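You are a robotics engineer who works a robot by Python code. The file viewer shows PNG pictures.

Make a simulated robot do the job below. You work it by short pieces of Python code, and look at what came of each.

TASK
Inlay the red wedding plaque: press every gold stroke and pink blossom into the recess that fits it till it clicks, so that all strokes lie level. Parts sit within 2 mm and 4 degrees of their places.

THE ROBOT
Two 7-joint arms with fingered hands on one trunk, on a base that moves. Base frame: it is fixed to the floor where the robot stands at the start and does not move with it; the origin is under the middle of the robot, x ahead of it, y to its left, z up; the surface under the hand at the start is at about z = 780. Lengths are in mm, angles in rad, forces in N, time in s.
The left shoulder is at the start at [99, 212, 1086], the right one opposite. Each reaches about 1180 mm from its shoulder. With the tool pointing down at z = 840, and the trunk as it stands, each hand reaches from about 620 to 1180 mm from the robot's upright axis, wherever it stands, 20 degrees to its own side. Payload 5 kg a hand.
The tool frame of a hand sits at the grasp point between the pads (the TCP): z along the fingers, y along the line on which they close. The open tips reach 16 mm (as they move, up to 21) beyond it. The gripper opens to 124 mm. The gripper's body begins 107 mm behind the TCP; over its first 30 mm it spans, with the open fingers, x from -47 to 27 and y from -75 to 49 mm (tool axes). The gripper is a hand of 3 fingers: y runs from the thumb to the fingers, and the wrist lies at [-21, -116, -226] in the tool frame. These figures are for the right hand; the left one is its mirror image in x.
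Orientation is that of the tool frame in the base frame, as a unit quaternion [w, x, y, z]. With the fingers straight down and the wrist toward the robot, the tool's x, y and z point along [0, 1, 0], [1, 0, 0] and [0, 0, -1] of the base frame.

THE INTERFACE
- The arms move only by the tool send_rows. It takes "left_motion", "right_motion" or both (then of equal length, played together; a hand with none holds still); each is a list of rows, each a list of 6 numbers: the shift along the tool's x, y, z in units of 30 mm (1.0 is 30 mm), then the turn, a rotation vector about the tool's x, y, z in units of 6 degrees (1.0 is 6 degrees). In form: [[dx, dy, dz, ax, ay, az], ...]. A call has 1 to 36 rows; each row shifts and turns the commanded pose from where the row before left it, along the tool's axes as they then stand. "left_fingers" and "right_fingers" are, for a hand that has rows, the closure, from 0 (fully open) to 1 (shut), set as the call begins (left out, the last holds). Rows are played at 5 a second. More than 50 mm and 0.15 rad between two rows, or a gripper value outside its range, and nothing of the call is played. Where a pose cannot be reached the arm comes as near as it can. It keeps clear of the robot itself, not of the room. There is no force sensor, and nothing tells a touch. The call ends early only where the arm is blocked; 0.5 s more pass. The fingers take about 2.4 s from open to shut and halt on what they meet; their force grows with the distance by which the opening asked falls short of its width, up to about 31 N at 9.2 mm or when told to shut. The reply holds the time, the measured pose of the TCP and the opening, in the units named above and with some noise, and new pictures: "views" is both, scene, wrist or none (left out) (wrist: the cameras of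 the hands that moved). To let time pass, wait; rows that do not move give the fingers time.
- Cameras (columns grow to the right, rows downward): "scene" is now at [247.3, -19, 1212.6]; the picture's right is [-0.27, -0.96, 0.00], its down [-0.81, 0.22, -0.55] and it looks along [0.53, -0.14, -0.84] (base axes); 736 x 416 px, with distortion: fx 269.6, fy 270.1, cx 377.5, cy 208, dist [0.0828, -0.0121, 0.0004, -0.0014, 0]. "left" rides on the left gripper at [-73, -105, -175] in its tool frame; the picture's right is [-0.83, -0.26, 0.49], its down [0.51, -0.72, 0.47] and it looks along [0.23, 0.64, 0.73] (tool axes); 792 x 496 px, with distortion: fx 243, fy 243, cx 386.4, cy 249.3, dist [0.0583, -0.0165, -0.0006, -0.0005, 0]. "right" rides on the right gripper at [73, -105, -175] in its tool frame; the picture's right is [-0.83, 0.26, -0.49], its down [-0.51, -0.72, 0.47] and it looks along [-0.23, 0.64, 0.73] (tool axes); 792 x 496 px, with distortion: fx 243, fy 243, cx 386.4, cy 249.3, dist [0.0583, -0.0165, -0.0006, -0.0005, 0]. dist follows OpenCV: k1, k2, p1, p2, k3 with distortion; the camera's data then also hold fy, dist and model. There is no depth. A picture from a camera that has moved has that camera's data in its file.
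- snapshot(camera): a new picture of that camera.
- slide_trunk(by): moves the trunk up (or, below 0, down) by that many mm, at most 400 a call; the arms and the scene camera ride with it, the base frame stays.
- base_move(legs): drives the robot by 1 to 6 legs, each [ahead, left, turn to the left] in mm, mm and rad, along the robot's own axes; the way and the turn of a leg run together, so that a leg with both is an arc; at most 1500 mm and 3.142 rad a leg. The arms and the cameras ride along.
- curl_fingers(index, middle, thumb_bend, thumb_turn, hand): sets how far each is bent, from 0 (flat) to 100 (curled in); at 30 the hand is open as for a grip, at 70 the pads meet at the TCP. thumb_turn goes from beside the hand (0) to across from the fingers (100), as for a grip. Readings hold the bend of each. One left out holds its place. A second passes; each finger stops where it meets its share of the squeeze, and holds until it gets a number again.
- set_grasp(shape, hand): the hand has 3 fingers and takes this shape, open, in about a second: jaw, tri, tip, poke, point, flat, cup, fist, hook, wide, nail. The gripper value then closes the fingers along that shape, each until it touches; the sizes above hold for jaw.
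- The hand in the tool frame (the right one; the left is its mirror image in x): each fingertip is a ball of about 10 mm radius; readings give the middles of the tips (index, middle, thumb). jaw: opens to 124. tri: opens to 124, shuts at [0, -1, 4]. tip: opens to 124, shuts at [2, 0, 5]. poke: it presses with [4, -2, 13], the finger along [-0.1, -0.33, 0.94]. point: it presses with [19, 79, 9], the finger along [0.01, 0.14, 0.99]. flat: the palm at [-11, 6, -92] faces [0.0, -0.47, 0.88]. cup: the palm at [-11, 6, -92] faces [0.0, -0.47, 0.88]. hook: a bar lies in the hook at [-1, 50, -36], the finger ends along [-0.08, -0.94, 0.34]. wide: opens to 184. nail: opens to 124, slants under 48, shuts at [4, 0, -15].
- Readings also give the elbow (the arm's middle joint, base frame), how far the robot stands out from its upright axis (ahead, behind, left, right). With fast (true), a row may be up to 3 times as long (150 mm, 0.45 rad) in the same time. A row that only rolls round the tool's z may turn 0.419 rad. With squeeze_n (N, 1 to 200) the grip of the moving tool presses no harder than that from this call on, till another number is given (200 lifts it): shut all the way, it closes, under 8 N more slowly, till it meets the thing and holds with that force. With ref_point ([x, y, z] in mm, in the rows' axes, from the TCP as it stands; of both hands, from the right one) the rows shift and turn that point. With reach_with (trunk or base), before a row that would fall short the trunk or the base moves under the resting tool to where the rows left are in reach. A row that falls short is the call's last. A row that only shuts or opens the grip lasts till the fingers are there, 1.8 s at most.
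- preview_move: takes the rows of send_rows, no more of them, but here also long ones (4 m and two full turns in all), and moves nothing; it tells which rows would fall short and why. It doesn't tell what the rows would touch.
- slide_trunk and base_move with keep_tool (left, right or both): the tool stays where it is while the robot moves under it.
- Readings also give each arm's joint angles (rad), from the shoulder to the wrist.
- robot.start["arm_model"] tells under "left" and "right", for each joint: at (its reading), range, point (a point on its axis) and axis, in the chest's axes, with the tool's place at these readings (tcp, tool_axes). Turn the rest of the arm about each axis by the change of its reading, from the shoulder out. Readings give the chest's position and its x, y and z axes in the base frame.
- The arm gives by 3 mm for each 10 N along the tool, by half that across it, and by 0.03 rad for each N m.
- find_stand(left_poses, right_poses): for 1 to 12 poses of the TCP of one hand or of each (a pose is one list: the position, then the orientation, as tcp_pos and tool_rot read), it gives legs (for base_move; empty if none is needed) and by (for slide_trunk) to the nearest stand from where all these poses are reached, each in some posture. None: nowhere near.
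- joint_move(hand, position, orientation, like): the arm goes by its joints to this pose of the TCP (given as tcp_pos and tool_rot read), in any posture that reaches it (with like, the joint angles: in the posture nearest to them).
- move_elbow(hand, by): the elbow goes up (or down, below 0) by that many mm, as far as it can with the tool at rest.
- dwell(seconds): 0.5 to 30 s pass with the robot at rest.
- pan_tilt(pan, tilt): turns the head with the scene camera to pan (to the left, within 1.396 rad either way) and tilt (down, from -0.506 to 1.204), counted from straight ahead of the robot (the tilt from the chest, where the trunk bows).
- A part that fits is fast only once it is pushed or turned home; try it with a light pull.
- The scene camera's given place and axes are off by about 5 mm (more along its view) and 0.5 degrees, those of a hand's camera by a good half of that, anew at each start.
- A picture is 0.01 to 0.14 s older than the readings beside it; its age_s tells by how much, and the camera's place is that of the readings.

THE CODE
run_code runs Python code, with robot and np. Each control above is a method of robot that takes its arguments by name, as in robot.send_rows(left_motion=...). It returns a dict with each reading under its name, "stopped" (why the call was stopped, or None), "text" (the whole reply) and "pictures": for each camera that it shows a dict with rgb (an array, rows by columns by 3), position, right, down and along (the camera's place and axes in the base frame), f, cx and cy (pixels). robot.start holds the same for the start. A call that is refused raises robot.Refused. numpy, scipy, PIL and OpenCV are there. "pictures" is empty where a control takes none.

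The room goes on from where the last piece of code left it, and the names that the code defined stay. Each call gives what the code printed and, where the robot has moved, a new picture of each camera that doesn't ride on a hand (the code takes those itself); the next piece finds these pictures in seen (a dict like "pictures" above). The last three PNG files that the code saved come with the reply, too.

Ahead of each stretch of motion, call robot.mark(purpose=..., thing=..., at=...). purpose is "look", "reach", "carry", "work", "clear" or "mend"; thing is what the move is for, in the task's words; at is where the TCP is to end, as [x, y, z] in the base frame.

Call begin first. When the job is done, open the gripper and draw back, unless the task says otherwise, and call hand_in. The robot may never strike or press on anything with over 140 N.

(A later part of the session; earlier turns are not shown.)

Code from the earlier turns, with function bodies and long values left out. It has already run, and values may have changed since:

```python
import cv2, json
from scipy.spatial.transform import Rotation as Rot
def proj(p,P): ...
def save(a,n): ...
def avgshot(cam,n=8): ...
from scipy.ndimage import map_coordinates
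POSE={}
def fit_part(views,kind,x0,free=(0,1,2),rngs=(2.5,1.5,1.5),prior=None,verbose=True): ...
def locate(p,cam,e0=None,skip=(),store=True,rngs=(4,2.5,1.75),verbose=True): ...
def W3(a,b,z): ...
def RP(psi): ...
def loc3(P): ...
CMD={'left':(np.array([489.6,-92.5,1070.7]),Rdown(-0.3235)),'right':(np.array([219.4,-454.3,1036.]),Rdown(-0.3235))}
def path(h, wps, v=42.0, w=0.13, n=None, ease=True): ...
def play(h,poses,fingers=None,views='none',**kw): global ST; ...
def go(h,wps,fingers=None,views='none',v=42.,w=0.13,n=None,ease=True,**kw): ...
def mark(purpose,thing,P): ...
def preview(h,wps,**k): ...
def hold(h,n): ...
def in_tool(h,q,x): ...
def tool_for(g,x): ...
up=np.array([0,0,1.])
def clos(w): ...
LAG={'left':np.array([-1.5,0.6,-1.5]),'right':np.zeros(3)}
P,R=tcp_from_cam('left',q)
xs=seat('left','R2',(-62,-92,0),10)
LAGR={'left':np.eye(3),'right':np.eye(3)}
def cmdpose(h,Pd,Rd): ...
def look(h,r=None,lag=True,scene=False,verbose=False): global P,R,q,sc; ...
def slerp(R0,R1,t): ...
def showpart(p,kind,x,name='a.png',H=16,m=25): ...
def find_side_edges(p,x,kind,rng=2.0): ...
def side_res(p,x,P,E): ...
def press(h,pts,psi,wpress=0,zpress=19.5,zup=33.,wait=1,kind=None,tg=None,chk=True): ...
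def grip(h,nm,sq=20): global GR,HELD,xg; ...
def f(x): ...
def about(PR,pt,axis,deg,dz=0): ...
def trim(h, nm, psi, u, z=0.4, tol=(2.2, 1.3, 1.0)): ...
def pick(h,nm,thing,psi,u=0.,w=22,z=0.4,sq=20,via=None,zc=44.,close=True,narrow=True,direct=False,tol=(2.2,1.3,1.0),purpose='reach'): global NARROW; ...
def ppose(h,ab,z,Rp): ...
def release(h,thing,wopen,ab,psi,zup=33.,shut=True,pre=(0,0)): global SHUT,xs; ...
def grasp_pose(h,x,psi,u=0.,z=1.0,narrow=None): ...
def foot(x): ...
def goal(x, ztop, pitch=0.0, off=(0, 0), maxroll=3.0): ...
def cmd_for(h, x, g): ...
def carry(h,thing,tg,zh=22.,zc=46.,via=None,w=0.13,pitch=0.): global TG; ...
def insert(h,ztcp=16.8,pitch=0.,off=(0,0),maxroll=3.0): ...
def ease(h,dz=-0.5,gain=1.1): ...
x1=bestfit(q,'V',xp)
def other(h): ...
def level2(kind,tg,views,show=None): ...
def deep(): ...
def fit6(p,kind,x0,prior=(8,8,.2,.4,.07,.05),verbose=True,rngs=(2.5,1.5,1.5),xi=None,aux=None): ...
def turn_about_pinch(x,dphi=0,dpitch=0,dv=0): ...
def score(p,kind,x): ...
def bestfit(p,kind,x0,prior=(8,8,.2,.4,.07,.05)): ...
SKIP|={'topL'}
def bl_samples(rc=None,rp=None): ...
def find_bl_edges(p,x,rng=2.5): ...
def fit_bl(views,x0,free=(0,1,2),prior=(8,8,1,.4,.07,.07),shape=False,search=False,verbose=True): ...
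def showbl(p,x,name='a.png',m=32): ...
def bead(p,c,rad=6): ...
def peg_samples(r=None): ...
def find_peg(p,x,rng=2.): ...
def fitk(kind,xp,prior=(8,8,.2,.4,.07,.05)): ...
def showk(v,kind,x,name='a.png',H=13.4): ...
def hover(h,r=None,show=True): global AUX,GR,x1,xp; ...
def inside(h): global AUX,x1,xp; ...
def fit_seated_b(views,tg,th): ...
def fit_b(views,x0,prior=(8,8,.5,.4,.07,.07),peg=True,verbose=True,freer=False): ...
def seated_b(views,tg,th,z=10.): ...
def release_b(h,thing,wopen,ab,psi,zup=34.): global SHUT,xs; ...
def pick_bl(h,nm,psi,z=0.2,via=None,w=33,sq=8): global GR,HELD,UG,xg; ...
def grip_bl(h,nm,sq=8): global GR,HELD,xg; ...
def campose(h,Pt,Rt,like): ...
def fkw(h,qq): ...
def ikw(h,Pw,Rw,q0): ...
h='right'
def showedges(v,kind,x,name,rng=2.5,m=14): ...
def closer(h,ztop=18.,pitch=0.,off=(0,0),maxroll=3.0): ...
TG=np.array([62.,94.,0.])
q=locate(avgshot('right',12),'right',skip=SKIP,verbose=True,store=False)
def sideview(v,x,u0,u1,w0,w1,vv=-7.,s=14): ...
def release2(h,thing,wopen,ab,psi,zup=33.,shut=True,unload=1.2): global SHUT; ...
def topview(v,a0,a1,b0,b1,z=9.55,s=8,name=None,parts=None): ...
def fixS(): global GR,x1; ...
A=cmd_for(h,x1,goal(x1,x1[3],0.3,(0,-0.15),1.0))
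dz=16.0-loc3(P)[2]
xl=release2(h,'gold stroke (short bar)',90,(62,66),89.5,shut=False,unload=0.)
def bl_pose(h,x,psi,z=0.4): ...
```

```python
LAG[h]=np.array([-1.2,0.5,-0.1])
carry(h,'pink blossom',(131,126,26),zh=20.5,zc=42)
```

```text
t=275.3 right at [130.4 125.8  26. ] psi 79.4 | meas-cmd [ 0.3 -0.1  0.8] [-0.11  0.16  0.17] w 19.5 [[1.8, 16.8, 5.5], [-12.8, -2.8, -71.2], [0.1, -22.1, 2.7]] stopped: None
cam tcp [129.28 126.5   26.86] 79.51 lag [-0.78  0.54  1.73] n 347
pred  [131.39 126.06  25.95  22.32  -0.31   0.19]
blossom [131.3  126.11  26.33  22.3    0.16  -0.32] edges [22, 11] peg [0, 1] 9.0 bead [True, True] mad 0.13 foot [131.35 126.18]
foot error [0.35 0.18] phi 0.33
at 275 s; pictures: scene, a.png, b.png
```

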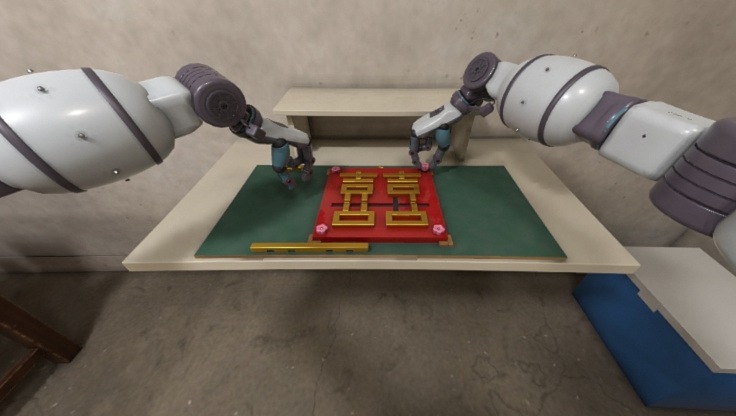

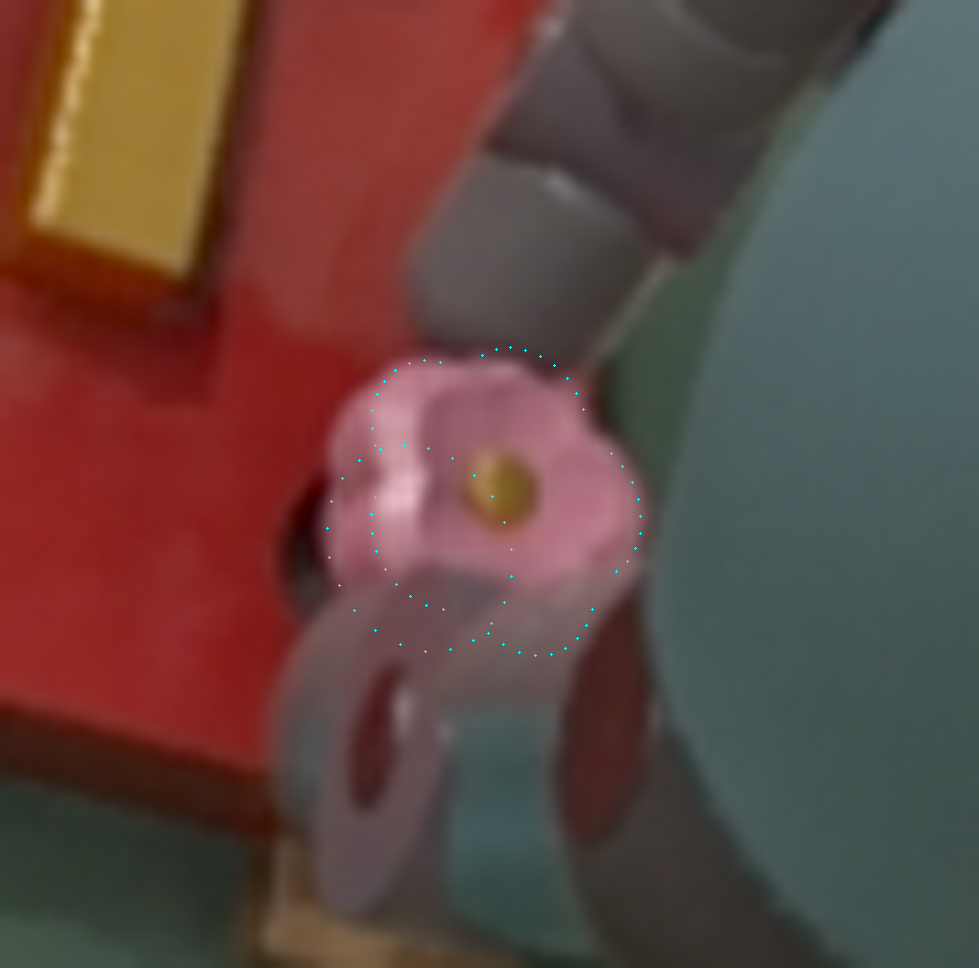

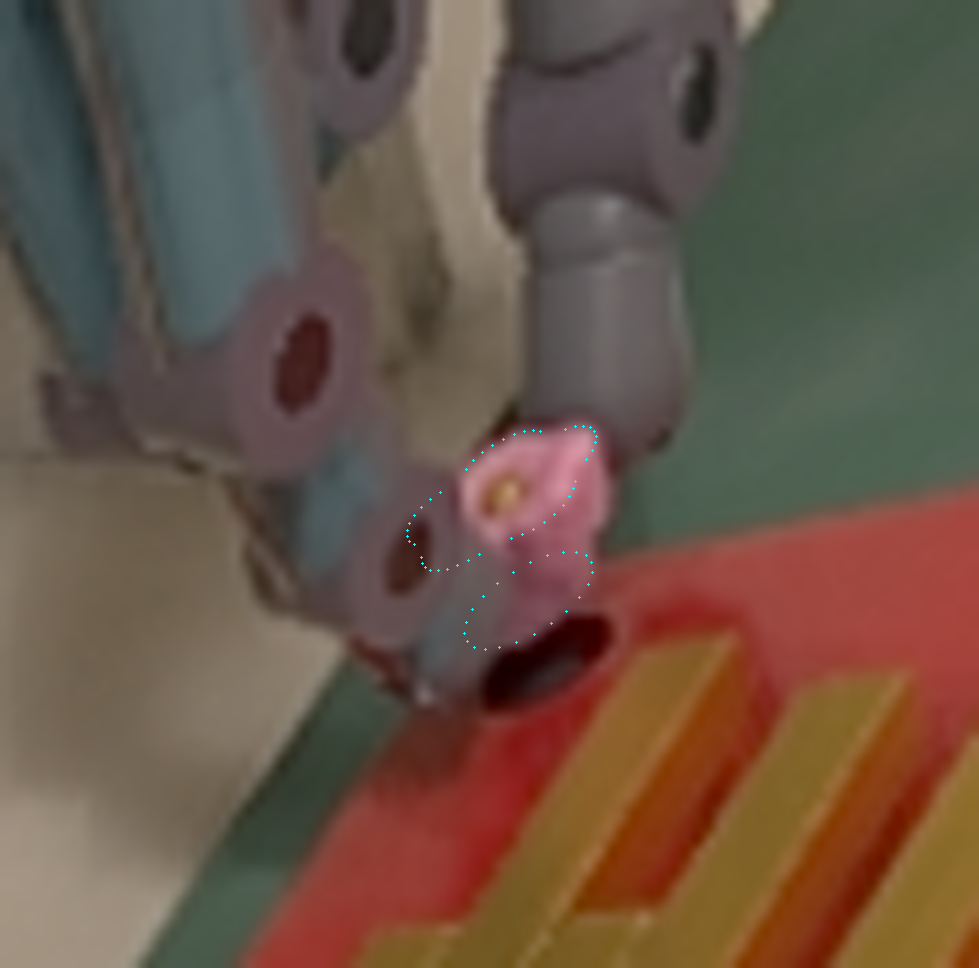

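```python
TG[2]=x1[2]; insert(h,ztcp=17.6,pitch=0.,maxroll=1.0)
```

```text
t=276.3 right at [131.2 126.2  17.2] psi 79.4 | meas-cmd [1.4 0.4 1.3] [ 0.23 -0.18  0.17] w 19.7 [[1.8, 16.8, 5.5], [-12.8, -2.8, -71.2], [0.1, -22.1, 2.7]] stopped: None
cam tcp [128.45 126.85  17.58] 79.44 lag [-1.35  1.03  1.7 ] n 316
pred  [130.47 126.47  26.26  13.01   0.23  -0.29]
blossom [130.47 126.47  26.49  13.06   0.57  -0.45] edges [22, 13] peg [0, 1] 9.0 bead [True, True] mad 0.1 foot [130.51 126.64]
at 276 s; pictures: scene, a.png, b.png
```

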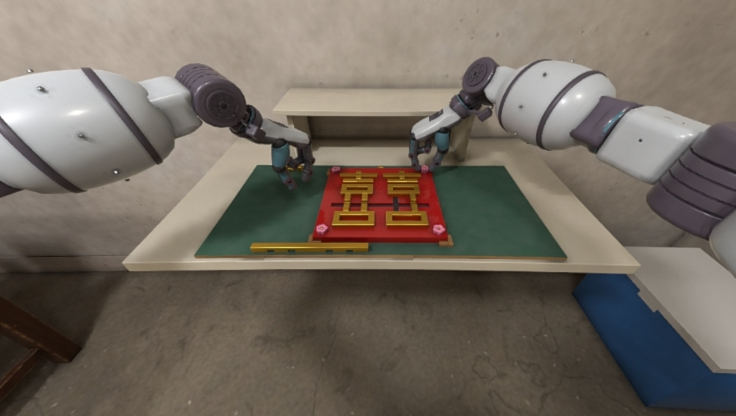

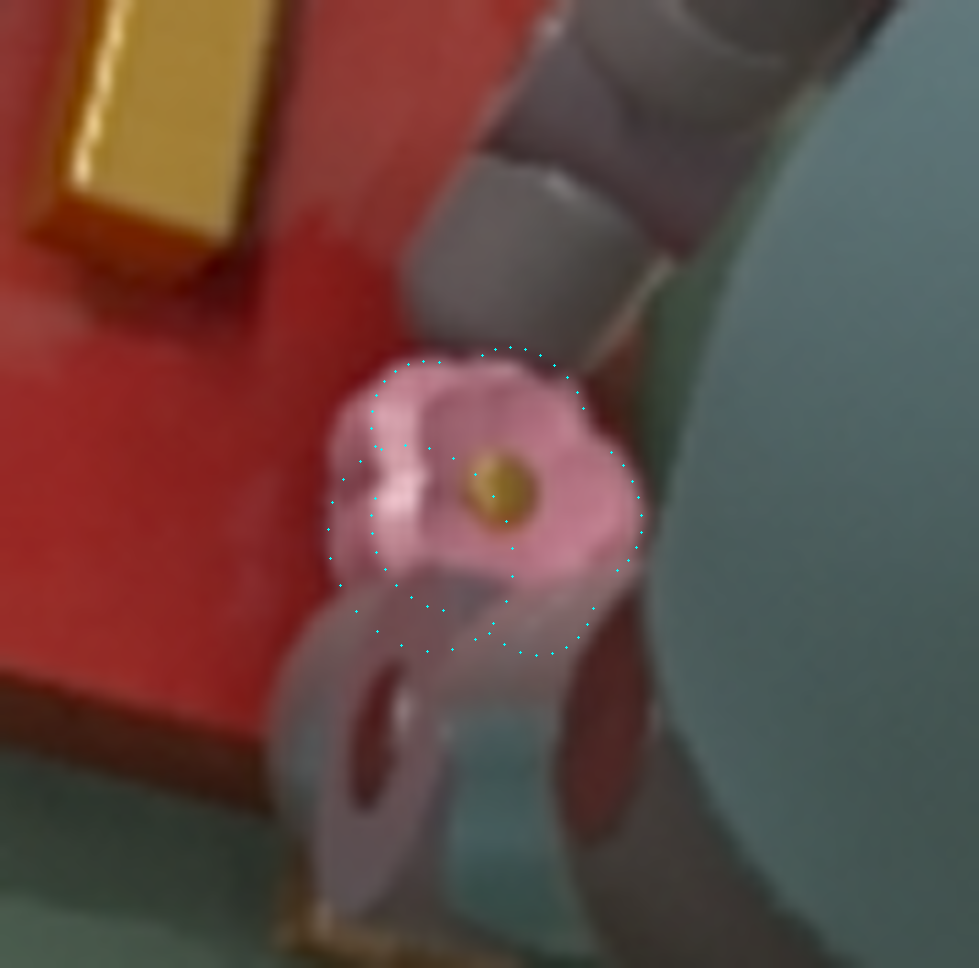

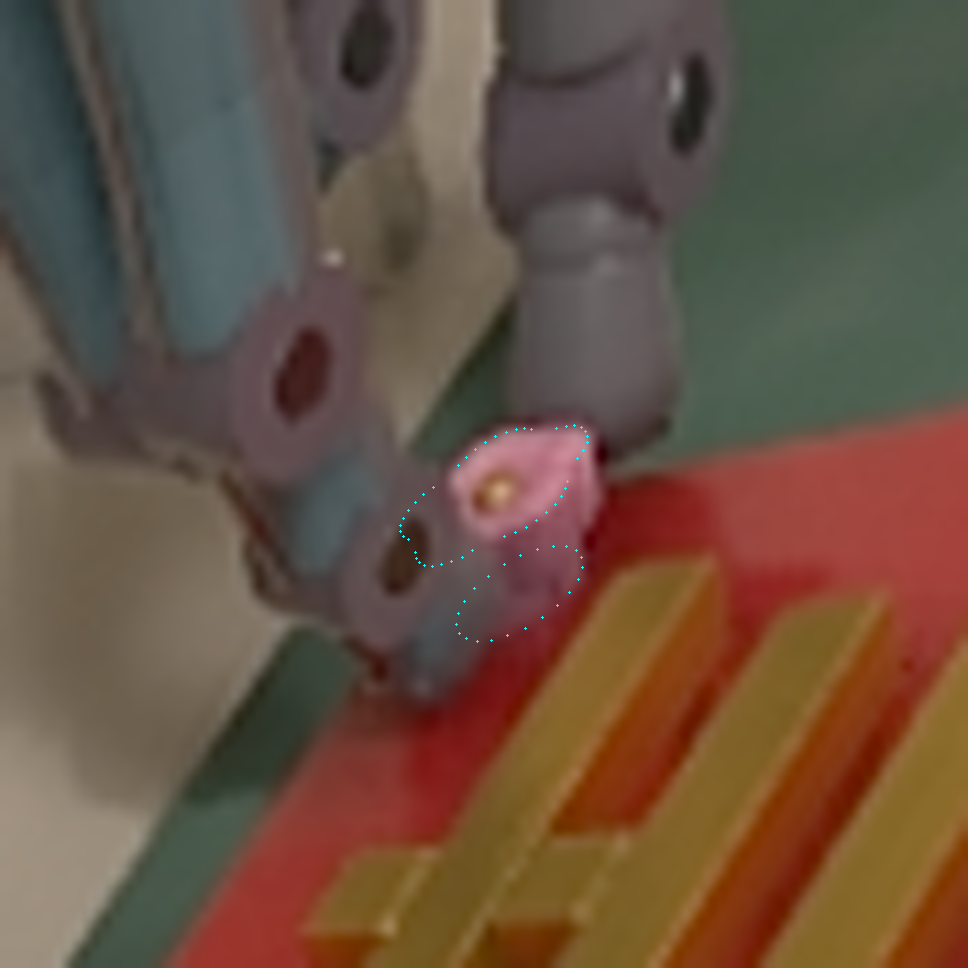

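```python
LAG[h]=np.array([-1.2,0.8,1.0])
release_b(h,'pink blossom',27,(131,126),79.5)
o=other(h); xf=fit_b([q,o],xs,prior=(8,8,.5,8,.05,.05),peg=False)
if np.hypot(*(xf[:2]-TG[:2]))<1.2 and xf[3]<12.5:
    press(h,[(131,126)],79.5,wpress=0,wait=3,zpress=17.0,zup=34,chk=False)
    look(h,None,lag=False); o=other(h); xs2=seated_b([q,o],TG,xs[2],9.); showbl(o,xs2,'b.png',m=34)
```

```text
t=278.6 right at [132.7 128.4  33.2] psi 79.4 | meas-cmd [-0.1  0.3  0.2] [0.01 0.17 0.16] w 27.1 [[2.2, 23.8, 5.6], [-13.2, -3.7, -62.2], [-0.2, -24.9, 3.2]] stopped: None
cam tcp [130.67 129.11  33.63] 79.44 lag [-2.07  0.96  0.63] n 345
blossom [130.94 125.93  26.02  11.2    0.11   0.03] edges [32] peg [0] 9.0 bead [True] mad 0.07 foot [130.92 125.95]
blossom [130.88 125.85  26.08  11.2    0.21   0.05] edges [31] peg [0] 9.0 bead [True] mad 0.07 foot [130.85 125.89]
blossom [130.37 126.28  25.68  10.12   0.74  -0.25] edges [32, 29] peg [0, 0] 9.0 bead [True, True] mad 0.07 foot [130.35 126.47]
t=281.3 right at [132.5 127.8  25.5] psi 79.5 | meas-cmd [-1.2 -0.2  9.1] [-0.42 -0.18  0.11] w 0.0 [[3.8, 5.1, 5.2], [-12.1, -3.9, -64.0], [-0.1, -10.7, 4.5]] stopped: None
cam tcp [130.39 128.7   26.48] 79.42 lag [-3.23  0.71 10.11] n 337
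blossom [130.71 125.96  23.35   8.43  -0.2   -1.55] edges [16, 14] peg [0, 0] 9.0 bead [False, False] mad 0.21 foot [131.08 126.07]
at 281 s; pictures: scene, a.png, b.png
```

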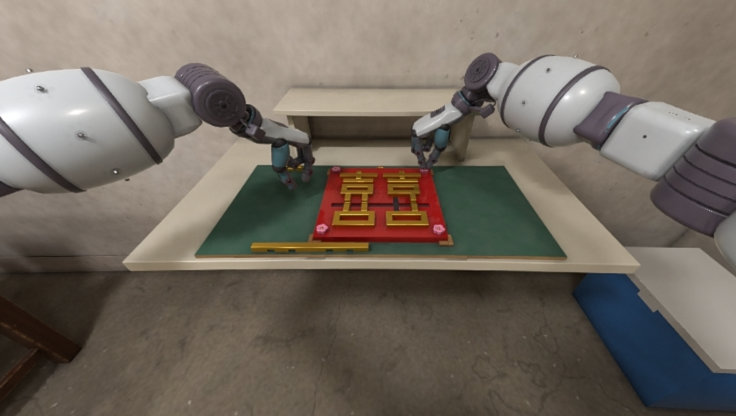

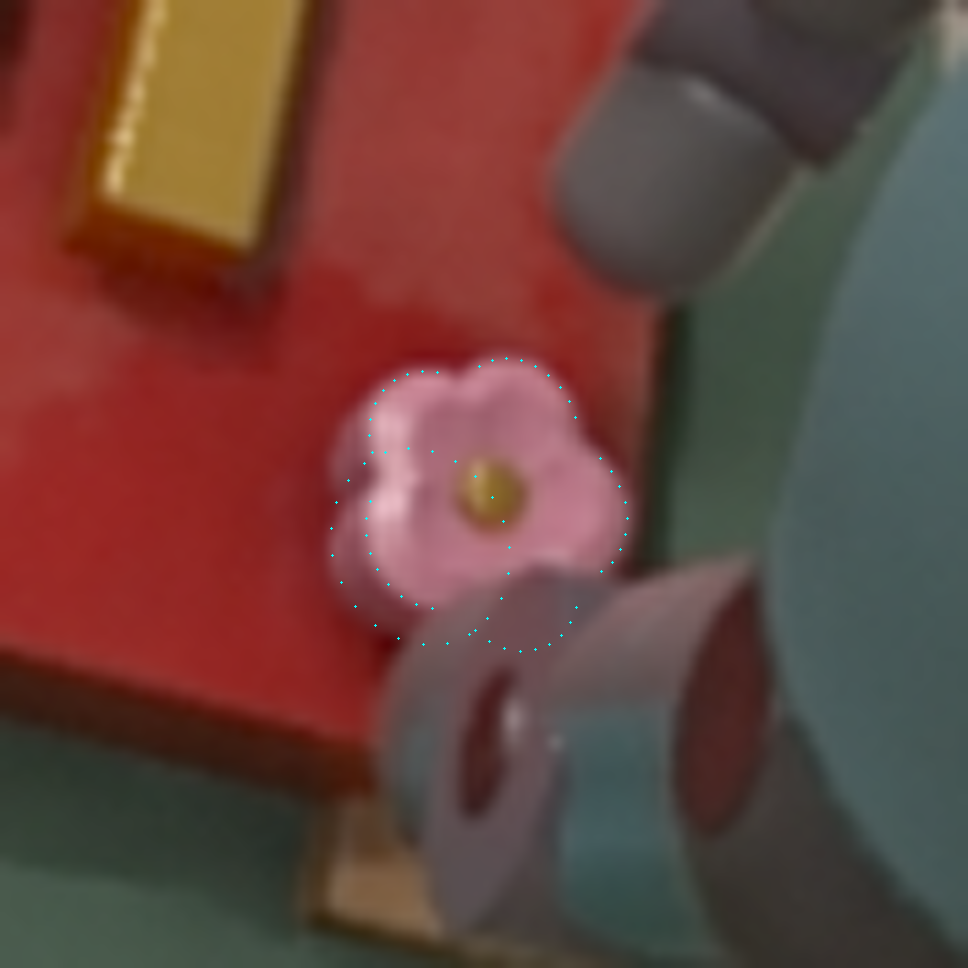

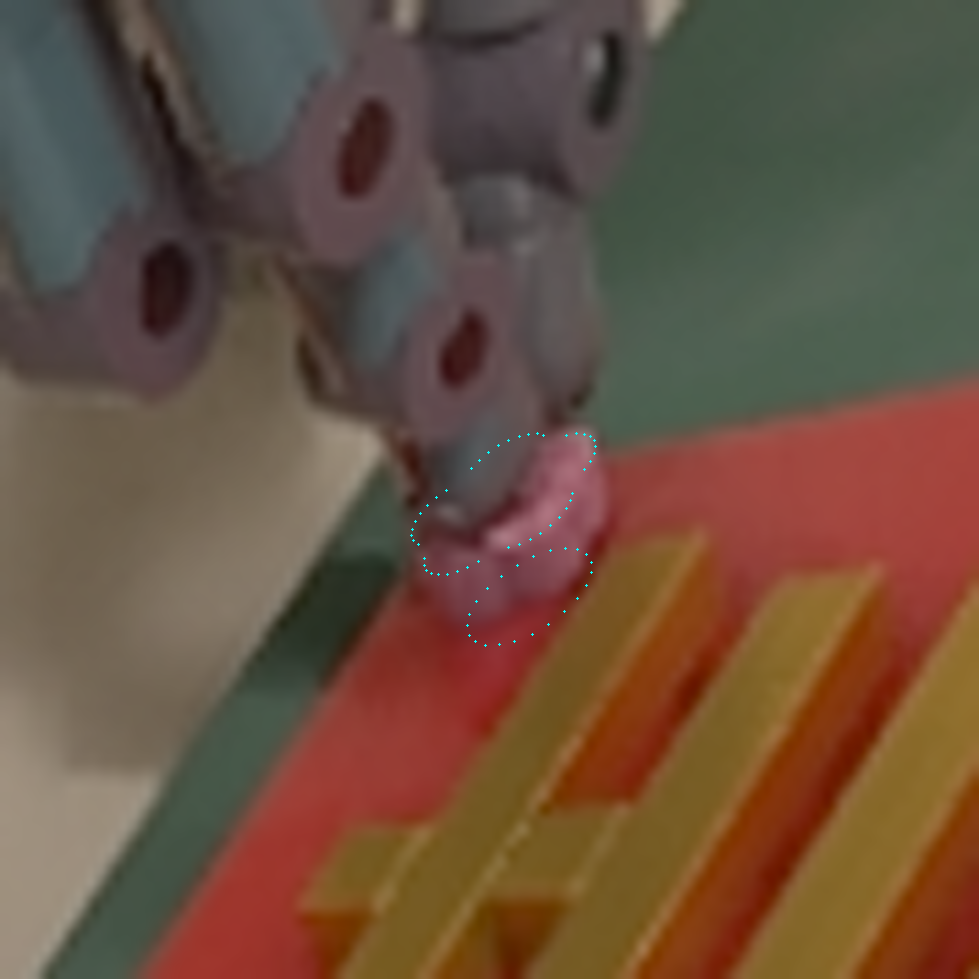

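```python
SKIP.add('hTR')
sc=locate(avgshot('scene',16),'scene',skip=SKIP,verbose=True,store=False); o=locate(avgshot('left',8),'left',skip=SKIP,verbose=False,store=False)
def toolview(v,PR,xx,y0=-160,y1=100,z0=-260,z1=30,s=3):
    Y,Z=np.meshgrid(np.arange(y1,y0,-1/s),np.arange(z0,z1,1/s)); Pw=PR[0]+np.c_[np.full(Y.size,xx),Y.ravel(),Z.ravel()]@PR[1].T; uv=proj(v,Pw)
    im=np.stack([map_coordinates(v['rgb'][...,c].astype(np.float32),[uv[:,1],uv[:,0]],order=3,mode='nearest') for c in range(3)],-1).reshape(*Y.shape,3)
    im=np.clip(im,0,255).astype(np.uint8).copy()
    for y in range(-160,100,20):
        for z in range(-260,30,20): cv2.circle(im,(int((y1-y)*s),int((z-z0)*s)),1,(0,255,255),-1)
        cv2.putText(im,str(y),(int((y1-y)*s)-12,12),0,0.4,(255,255,0),1)
    for z in range(-240,30,20): cv2.putText(im,str(z),(2,int((z-z0)*s)+4),0,0.4,(255,255,0),1)
    return im
save(toolview(sc,(P,R),0.),'a.png')
print(loc3(sc['position']))
```

```text
scene n 362 mad 0.062 e [-1.6   3.59 -6.62] [ 0.35 -0.37 -0.2 ]
[  -2.20514305 -564.02604922  428.26013882]
at 281 s; pictures: a.png
```

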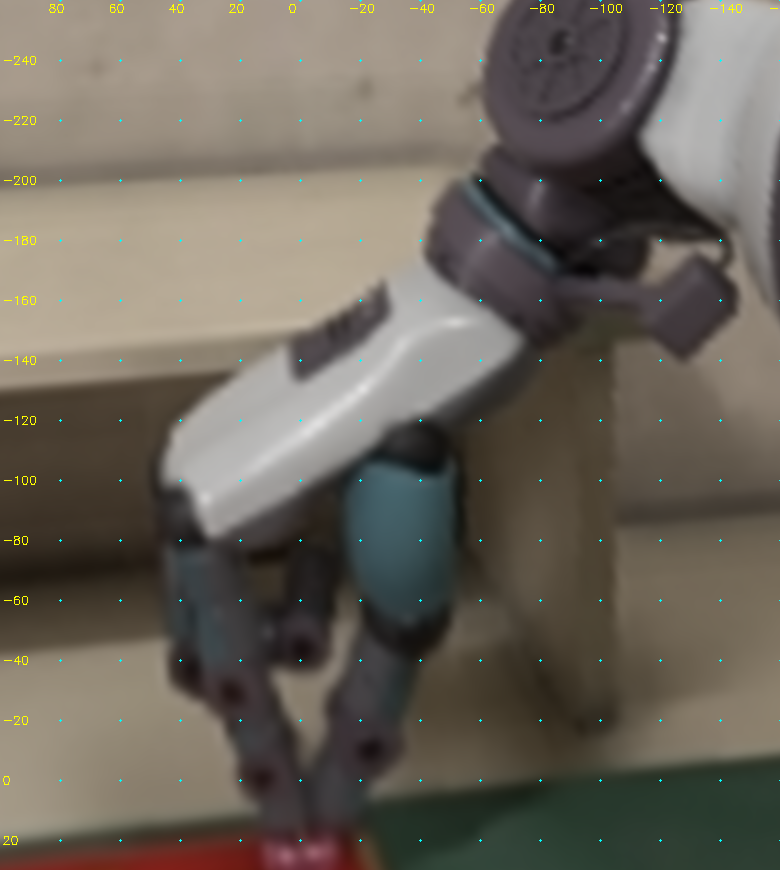

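```python
tg=np.array([W3(a,b,12) for a,b in [(124,-32),(84,-32),(40,-32),(0,-32),(-124,-32),(131,126),(131,-126),(-150,-167)]])
for cand in [(215,56,45,60),(230,50,45,50),(240,40,45,45),(225,70,45,45)]:
    pp=campose('right',W3(*cand[:3]),RP(cand[3]),q); print(cand,np.round(loc3(pp['position'])),np.round(proj(pp,tg)).astype(int).tolist())
```

```text
(215, 56, 45, 60) [269. -60. 219.] [[273, 220], [273, 187], [273, 155], [273, 130], [272, 67], [410, 242], [122, 209], [136, -6]]
(230, 50, 45, 50) [263. -74. 219.] [[259, 219], [252, 184], [245, 149], [238, 121], [223, 47], [397, 223], [96, 228], [53, -23]]
(240, 40, 45, 45) [262. -86. 219.] [[259, 216], [247, 181], [236, 146], [226, 116], [200, 38], [393, 212], [99, 234], [19, -25]]
(225, 70, 45, 45) [247. -56. 219.] [[222, 234], [211, 194], [201, 154], [191, 121], [168, 36], [379, 224], [20, 263], [-15, -15]]
at 281 s; pictures: none, as the robot has not moved
```

```python
h='right'; mark('clear','pink blossom',W3(215,78,45))
r=go(h,[(W3(134,125,38),RP(79)),(W3(165,108,48),RP(72)),(W3(215,78,45),RP(60))],fingers=clos(30))
look(h,r); o=other(h)
for tgb,th in (((131,126),25),((131,-126),56),((-131,126),-20),((-131,-126),10)): fit_b([q,o],[tgb[0],tgb[1],np.radians(th),8.8,0,0],prior=(.15,.15,.5,8,.02,.02),peg=False)
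h='left'; UG=-14.; NARROW=True
LAG[h]=np.array([-1.6,1.0,0.5]); LAGR[h]=Rot.from_rotvec(np.radians([0,0.3,0])).as_matrix()
Pd,Rd=grasp_pose(h,POSE['V1'],-5.4,UG,0.7,True); print(loc3(Pd))
Pc_,Rc_=cmdpose(h,Pd,Rd); l=loc3(Pc_)
wps=[(W3(-262,100,42),RP(-12)),(W3(l[0]+1,l[1]-24,23),Rc_),(W3(l[0],l[1]-12,10.5),Rc_),(Pc_+0.8*up,Rc_)]
for Pp,_ in path(h,wps): print(np.round(loc3(Pp),1))
preview(h,wps)
```

```text
t=282.9 right at [215.4  78.1  43.1] psi 59.8 | meas-cmd [ 0.4  0.1 -1.9] [-0.04 -0.36  0.24] w 30.5 [[1.6, 25.3, 4.9], [-12.6, -4.0, -56.5], [0.4, -25.0, 2.6]] stopped: None
cam tcp [213.54  79.94  44.07] 59.75 lag [-1.46  1.94 -0.93] n 352
blossom [130.92 125.99  24.72   8.79   0.11  -0.11] edges [27, 39] peg [0, 0] 9.0 bead [True, True] mad 0.08 foot [130.94 126.03]
blossom [ 130.97 -125.96   57.04    8.99    0.04    0.01] edges [17, 32] peg [0, 0] 9.0 bead [False, False] mad 0.07 foot [ 130.96 -125.96]
blossom [-131.    125.92  -20.34    8.89   -0.02    0.09] edges [29, 39] peg [0, 0] 9.0 bead [False, True] mad 0.1 foot [-131.02  125.92]
blossom [-131.01 -125.92    9.64    9.05    0.22    0.31] edges [34, 45] peg [0, 0] 9.0 bead [False, False] mad 0.1 foot [-131.1  -125.88]
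[-289.55069466  163.67908185    0.7       ]
[-215.1   26.1   45.9]
[-229.2   48.5   45.3]
[-246.8   76.1   43.8]
[-266.4  106.4   40.8]
[-286.3  137.    24.3]
[-288.2  156.5    5.6]
[-288.   162.7    1. ]
every row is in reach
left fingertips at the last pose, as now bent (base frame): [[863.0, 76.0, 805.0], [846.0, 100.0, 867.0], [825.0, 95.0, 806.0]]
at 283 s; pictures: scene
```

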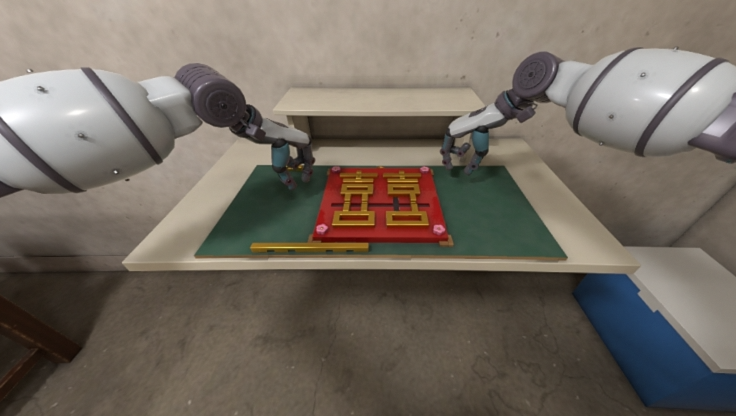

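```python
mark('reach','gold stroke (notched upright)',Pd)
r=play(h,path(h,wps)+[(Pc_,Rc_)],fingers=clos(40))
if r['stopped']: raise RuntimeError('stopped')
look(h,r); POSE['V1'],_=fit_part([q],'V',POSE['V1']); fit_part([q],'V',POSE['V1'],free=(0,1,2,3),prior=[8,8,.2,3,.1,.1])
Pd,Rd=grasp_pose(h,POSE['V1'],-5.4,UG,0.7,True); print('err',np.round(R.T@(P-Pd),2))
showpart(q,'V',POSE['V1'],m=45); save(np.clip(q['rgb'],0,255).astype(np.uint8),'b.png')
```

```text
t=285.0 left at [-289.1  163.3    1.7] psi -5.4 | meas-cmd [-1.1  0.6  1.5] [0.05 0.5  0.  ] w 38.3 [[-0.9, 30.4, 4.9], [12.9, -3.6, -57.5], [-0.2, -31.1, 4.5]] stopped: None
cam tcp [-290.21  164.39   -0.13] -5.56 lag [-2.26  1.71 -0.33] n 65
V [-273.59  160.4    -5.85   -2.7     0.      0.  ] [85] mad 0.09 bias [-0.06 -0.03]
V [-274.4   162.6    -5.83   -6.17    0.      0.  ] [86] mad 0.08 bias [0.04 0.01]
err [2.13 0.28 0.84]
at 285 s; pictures: scene, a.png, b.png
```

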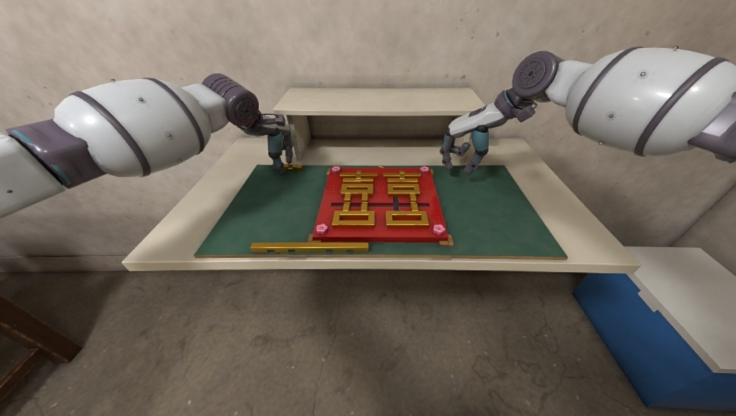

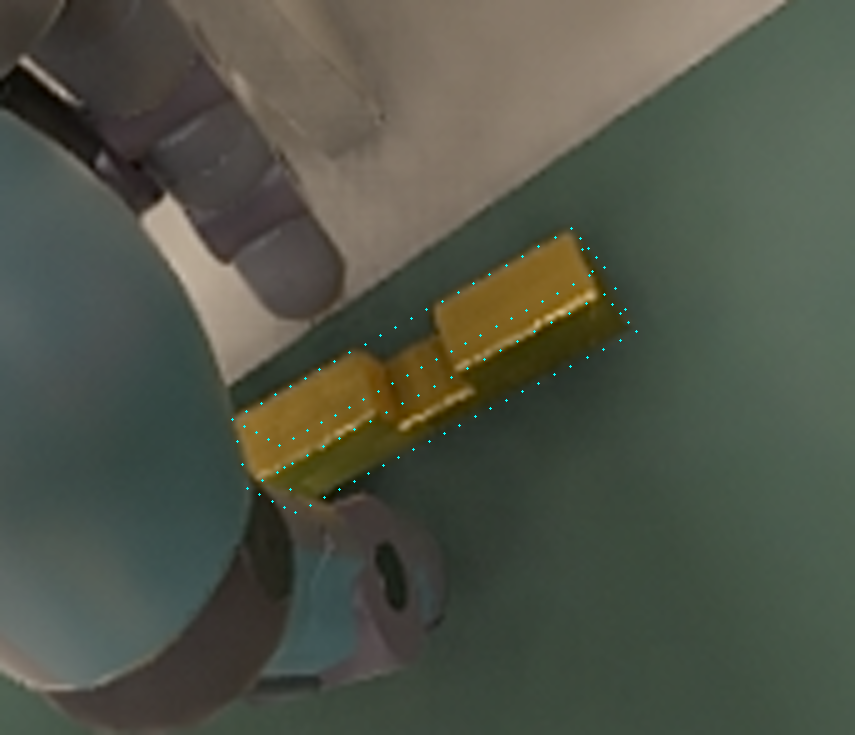

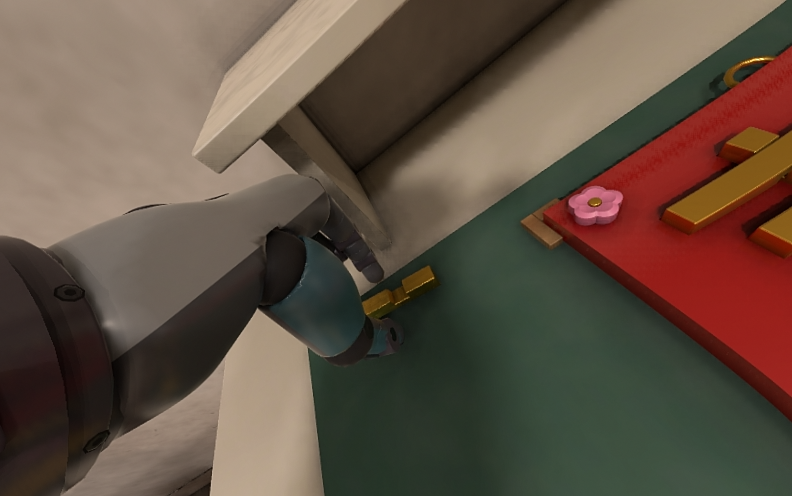

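```python
UG=-16.
r=play(h,hold(h,4),fingers=1.0,squeeze_n=8)
look(h,r); xg=bestfit(q,'V',POSE['V1'],prior=(8,8,.2,.3,.05,.02)); GR=in_tool(h,q,xg); HELD='V1'; print('in tool',np.round(GR[0],2)); showpart(q,'V',xg,H=13.4)
```

```text
t=287.4 left at [-288.6  163.5   -0.1] psi -5.7 | meas-cmd [-0.7  0.9 -0.3] [0.05 0.5  0.26] w 10.0 [[-2.6, 12.7, 5.1], [12.9, -4.3, -67.5], [-0.2, -16.4, 3.1]] stopped: None
cam tcp [-290.66  163.78   -0.22] -5.58 lag [-2.71  1.11 -0.42] n 65
fit6 V [-274.43  158.36  -10.74   -2.35   -1.06   -1.27] 53 20 [] mad 0.14 foot [-274.17  158.04]
in tool [-16.68  -3.86   2.03]
at 287 s; pictures: scene, a.png
```

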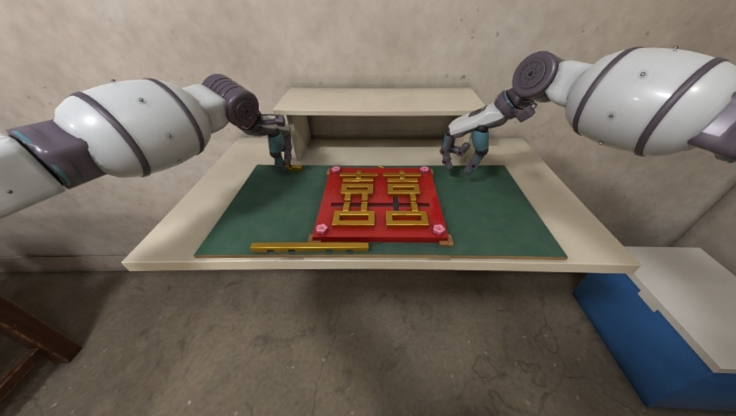

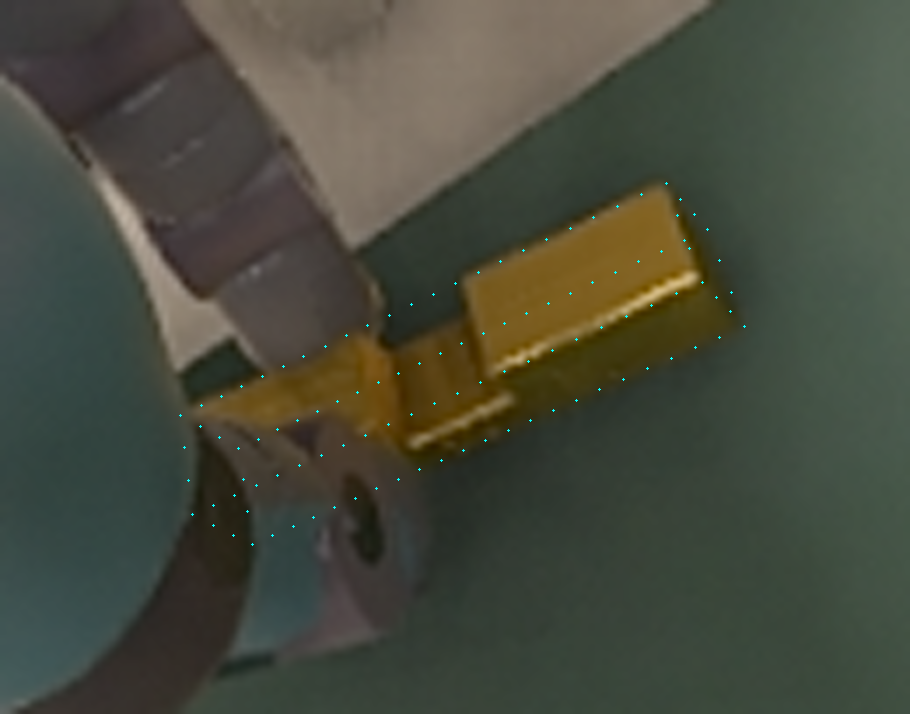

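```python
xg[3]=-2.7; xg[5]=0.; GR=in_tool(h,q,xg)
LAG[h]=np.array([-0.6,-0.3,-0.4]); LAGR[h]=np.eye(3)
TG=np.array([40,-32,np.radians(-90)]); Pd,Rd=tool_for(GR,goal(xg,30,0.))
mark('carry','gold stroke (notched upright)',Pd-16.5*up); Pc_,Rc_=cmdpose(h,Pd,Rd)
P0,R0=CMD[h]; l=loc3(P0); lt=loc3(Pc_)
wps=[(W3(l[0],l[1]-5,7),R0),(W3(l[0]+4,l[1]-26,21),R0),(W3(-255,100,50),slerp(R0,Rc_,.15)),(W3(-110,40,62),slerp(R0,Rc_,.55)),(W3(lt[0]-18,lt[1]+6,52),slerp(R0,Rc_,.95)),(Pc_+9*up,Rc_),(Pc_+1.5*up,Rc_)]
poses=path(h,wps)+[(Pc_,Rc_)]
print([np.round(loc3(a)).tolist() for a,b in poses])
r=play(h,poses)
if r['stopped']: raise RuntimeError('stopped')
hover(h,r)
```

```text
[[-288.0, 157.0, 8.0], [-283.0, 134.0, 23.0], [-271.0, 116.0, 39.0], [-254.0, 99.0, 50.0], [-230.0, 83.0, 55.0], [-197.0, 69.0, 58.0], [-159.0, 56.0, 61.0], [-122.0, 45.0, 62.0], [-90.0, 32.0, 62.0], [-60.0, 21.0, 61.0], [-32.0, 11.0, 59.0], [-6.0, 2.0, 56.0], [18.0, -6.0, 53.0], [42.0, -14.0, 44.0], [43.0, -15.0, 34.0], [43.0, -15.0, 33.0]]
t=290.8 left at [ 42.7 -13.1  31.7] psi -84.8 | meas-cmd [-0.5  1.7 -1.2] [ 0.23  0.32 -0.05] w 11.0 [[-2.6, 12.7, 5.1], [12.9, -2.2, -71.6], [-0.2, -16.4, 3.1]] stopped: None
cam tcp [ 42.53 -14.72  30.81] -84.78 lag [-0.64  0.03 -2.08] n 255
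pred  [ 40.22 -31.67 -89.94  28.27  -1.45   0.23]
fit6 V [ 40.59 -31.7  -88.32  27.99  -3.06   1.45] 58 25 [54] mad 0.16 foot [ 39.83 -31.37]
foot error [-0.17  0.63] phi 1.68
at 291 s; pictures: scene, a.png, b.png
```

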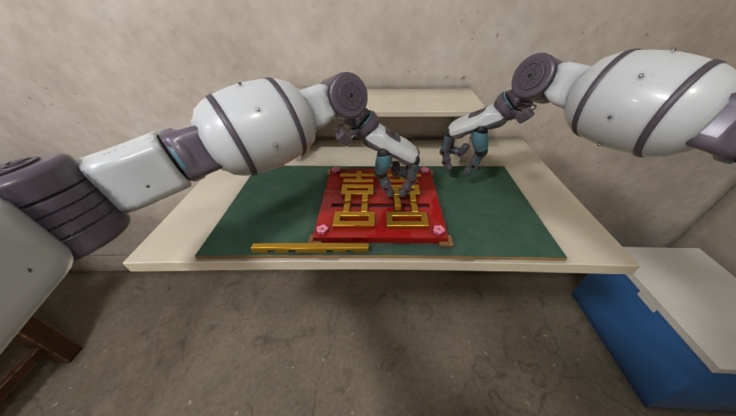

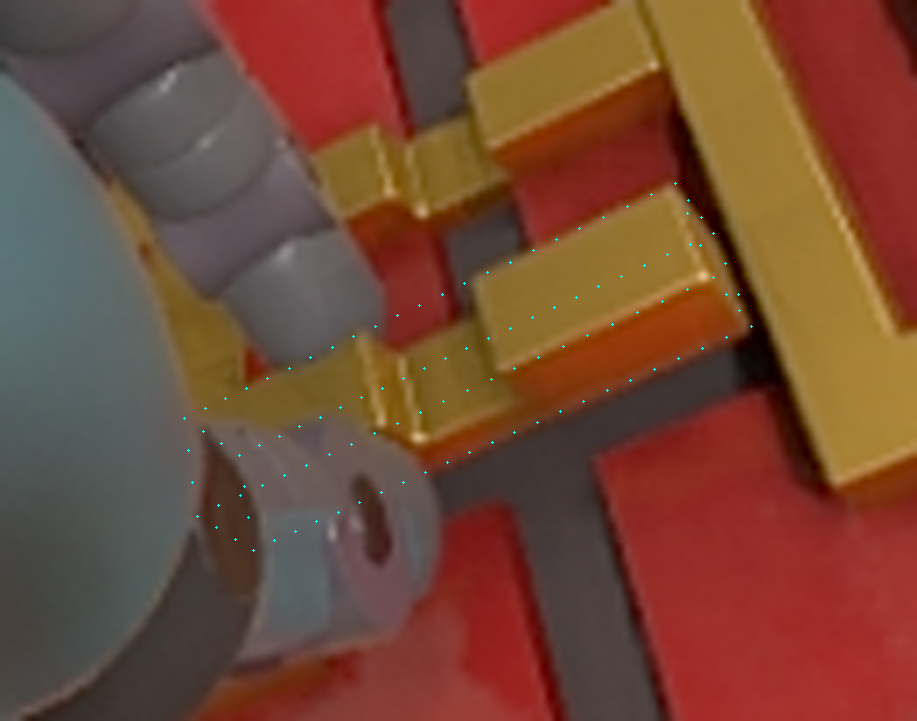

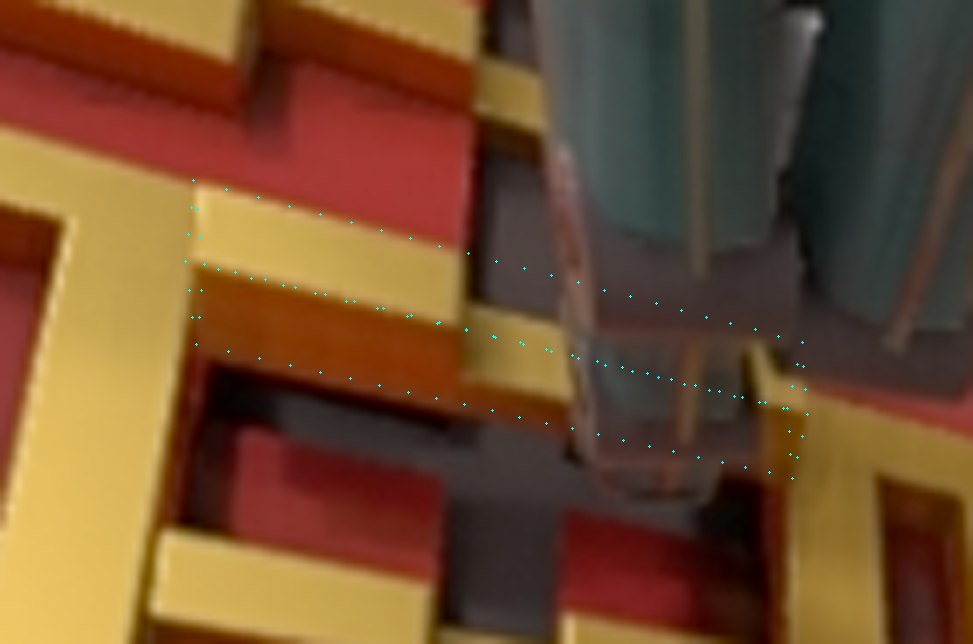

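```python
closer(h,18.6,pitch=2.0,maxroll=2.0)
```

```text
t=291.6 left at [ 42.8 -14.3  23.5] psi -86.9 | meas-cmd [-0.7  1.3 -0.2] [0.35 0.32 0.31] w 11.0 [[-2.6, 12.7, 5.1], [12.9, -2.2, -71.6], [-0.2, -16.4, 3.1]] stopped: None
cam tcp [ 42.35 -15.65  23.57] -86.77 lag [-1.17 -0.03 -0.13] n 253
pred  [ 39.87 -32.53 -90.27  20.56  -2.06   1.96]
fit6 V [ 39.89 -32.53 -90.29  20.62  -2.19   2.08] 66 20 [53] mad 0.15 foot [ 39.35 -32.02]
foot error [-0.65 -0.02] phi -0.29
at 292 s; pictures: scene, a.png, b.png
```

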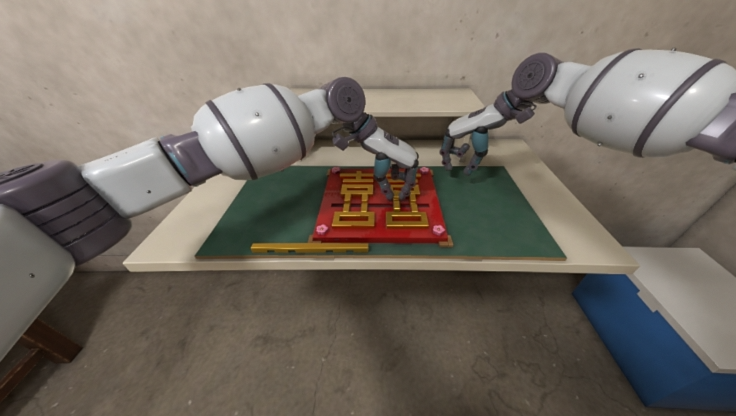

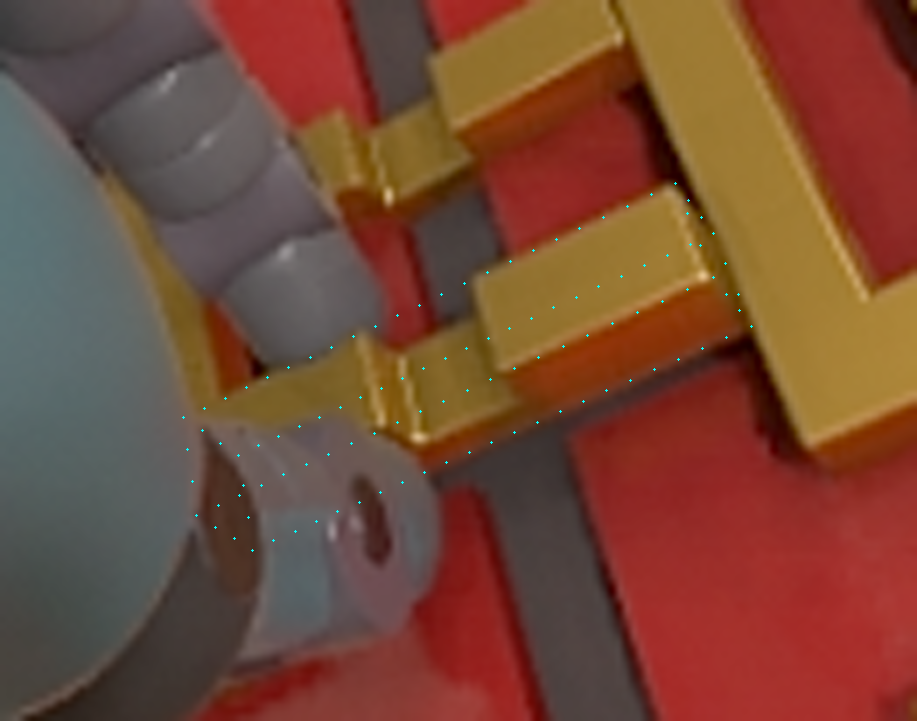

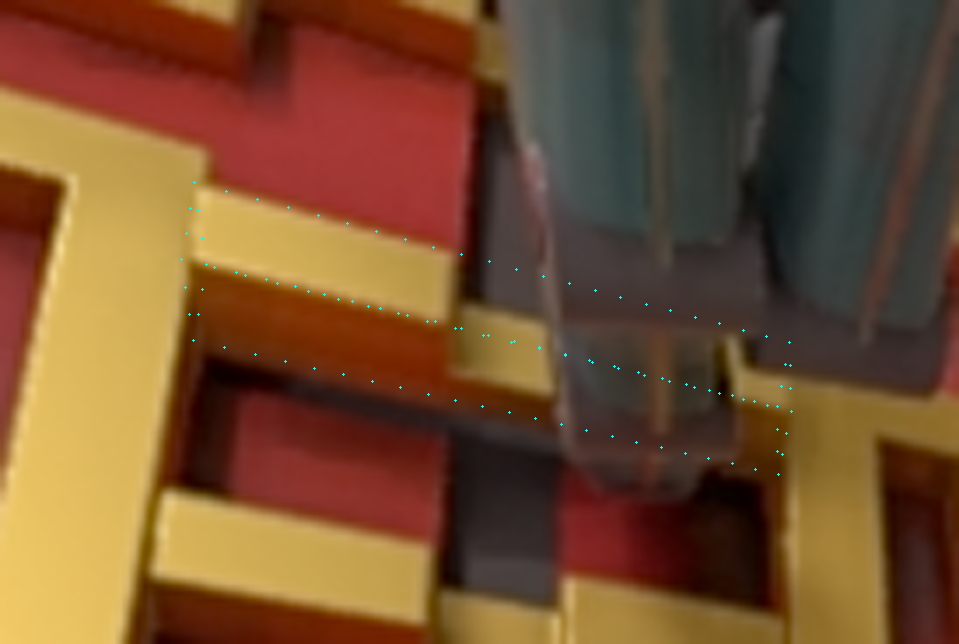

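```python
insert(h,ztcp=16.2,pitch=2.0,maxroll=2.0,off=(-0.1,0.15)); print(deep())
```

```text
t=292.5 left at [ 44.5 -15.2  18.3] psi -86.5 | meas-cmd [0.5 0.2 1.9] [0.39 0.2  0.26] w 11.2 [[-2.6, 12.7, 5.1], [12.9, -2.2, -71.6], [-0.2, -16.4, 3.1]] stopped: None
cam tcp [ 42.36 -15.25  17.44] -86.45 lag [-1.57  0.17  1.11] n 242
pred  [ 40.01 -32.14 -89.96  14.48  -1.87   2.1 ]
fit6 V [ 40.1  -32.1  -89.68  14.4   -1.14   1.4 ] 66 19 [54] mad 0.1 foot [ 39.82 -31.76]
False
at 293 s; pictures: scene, a.png, b.png
```

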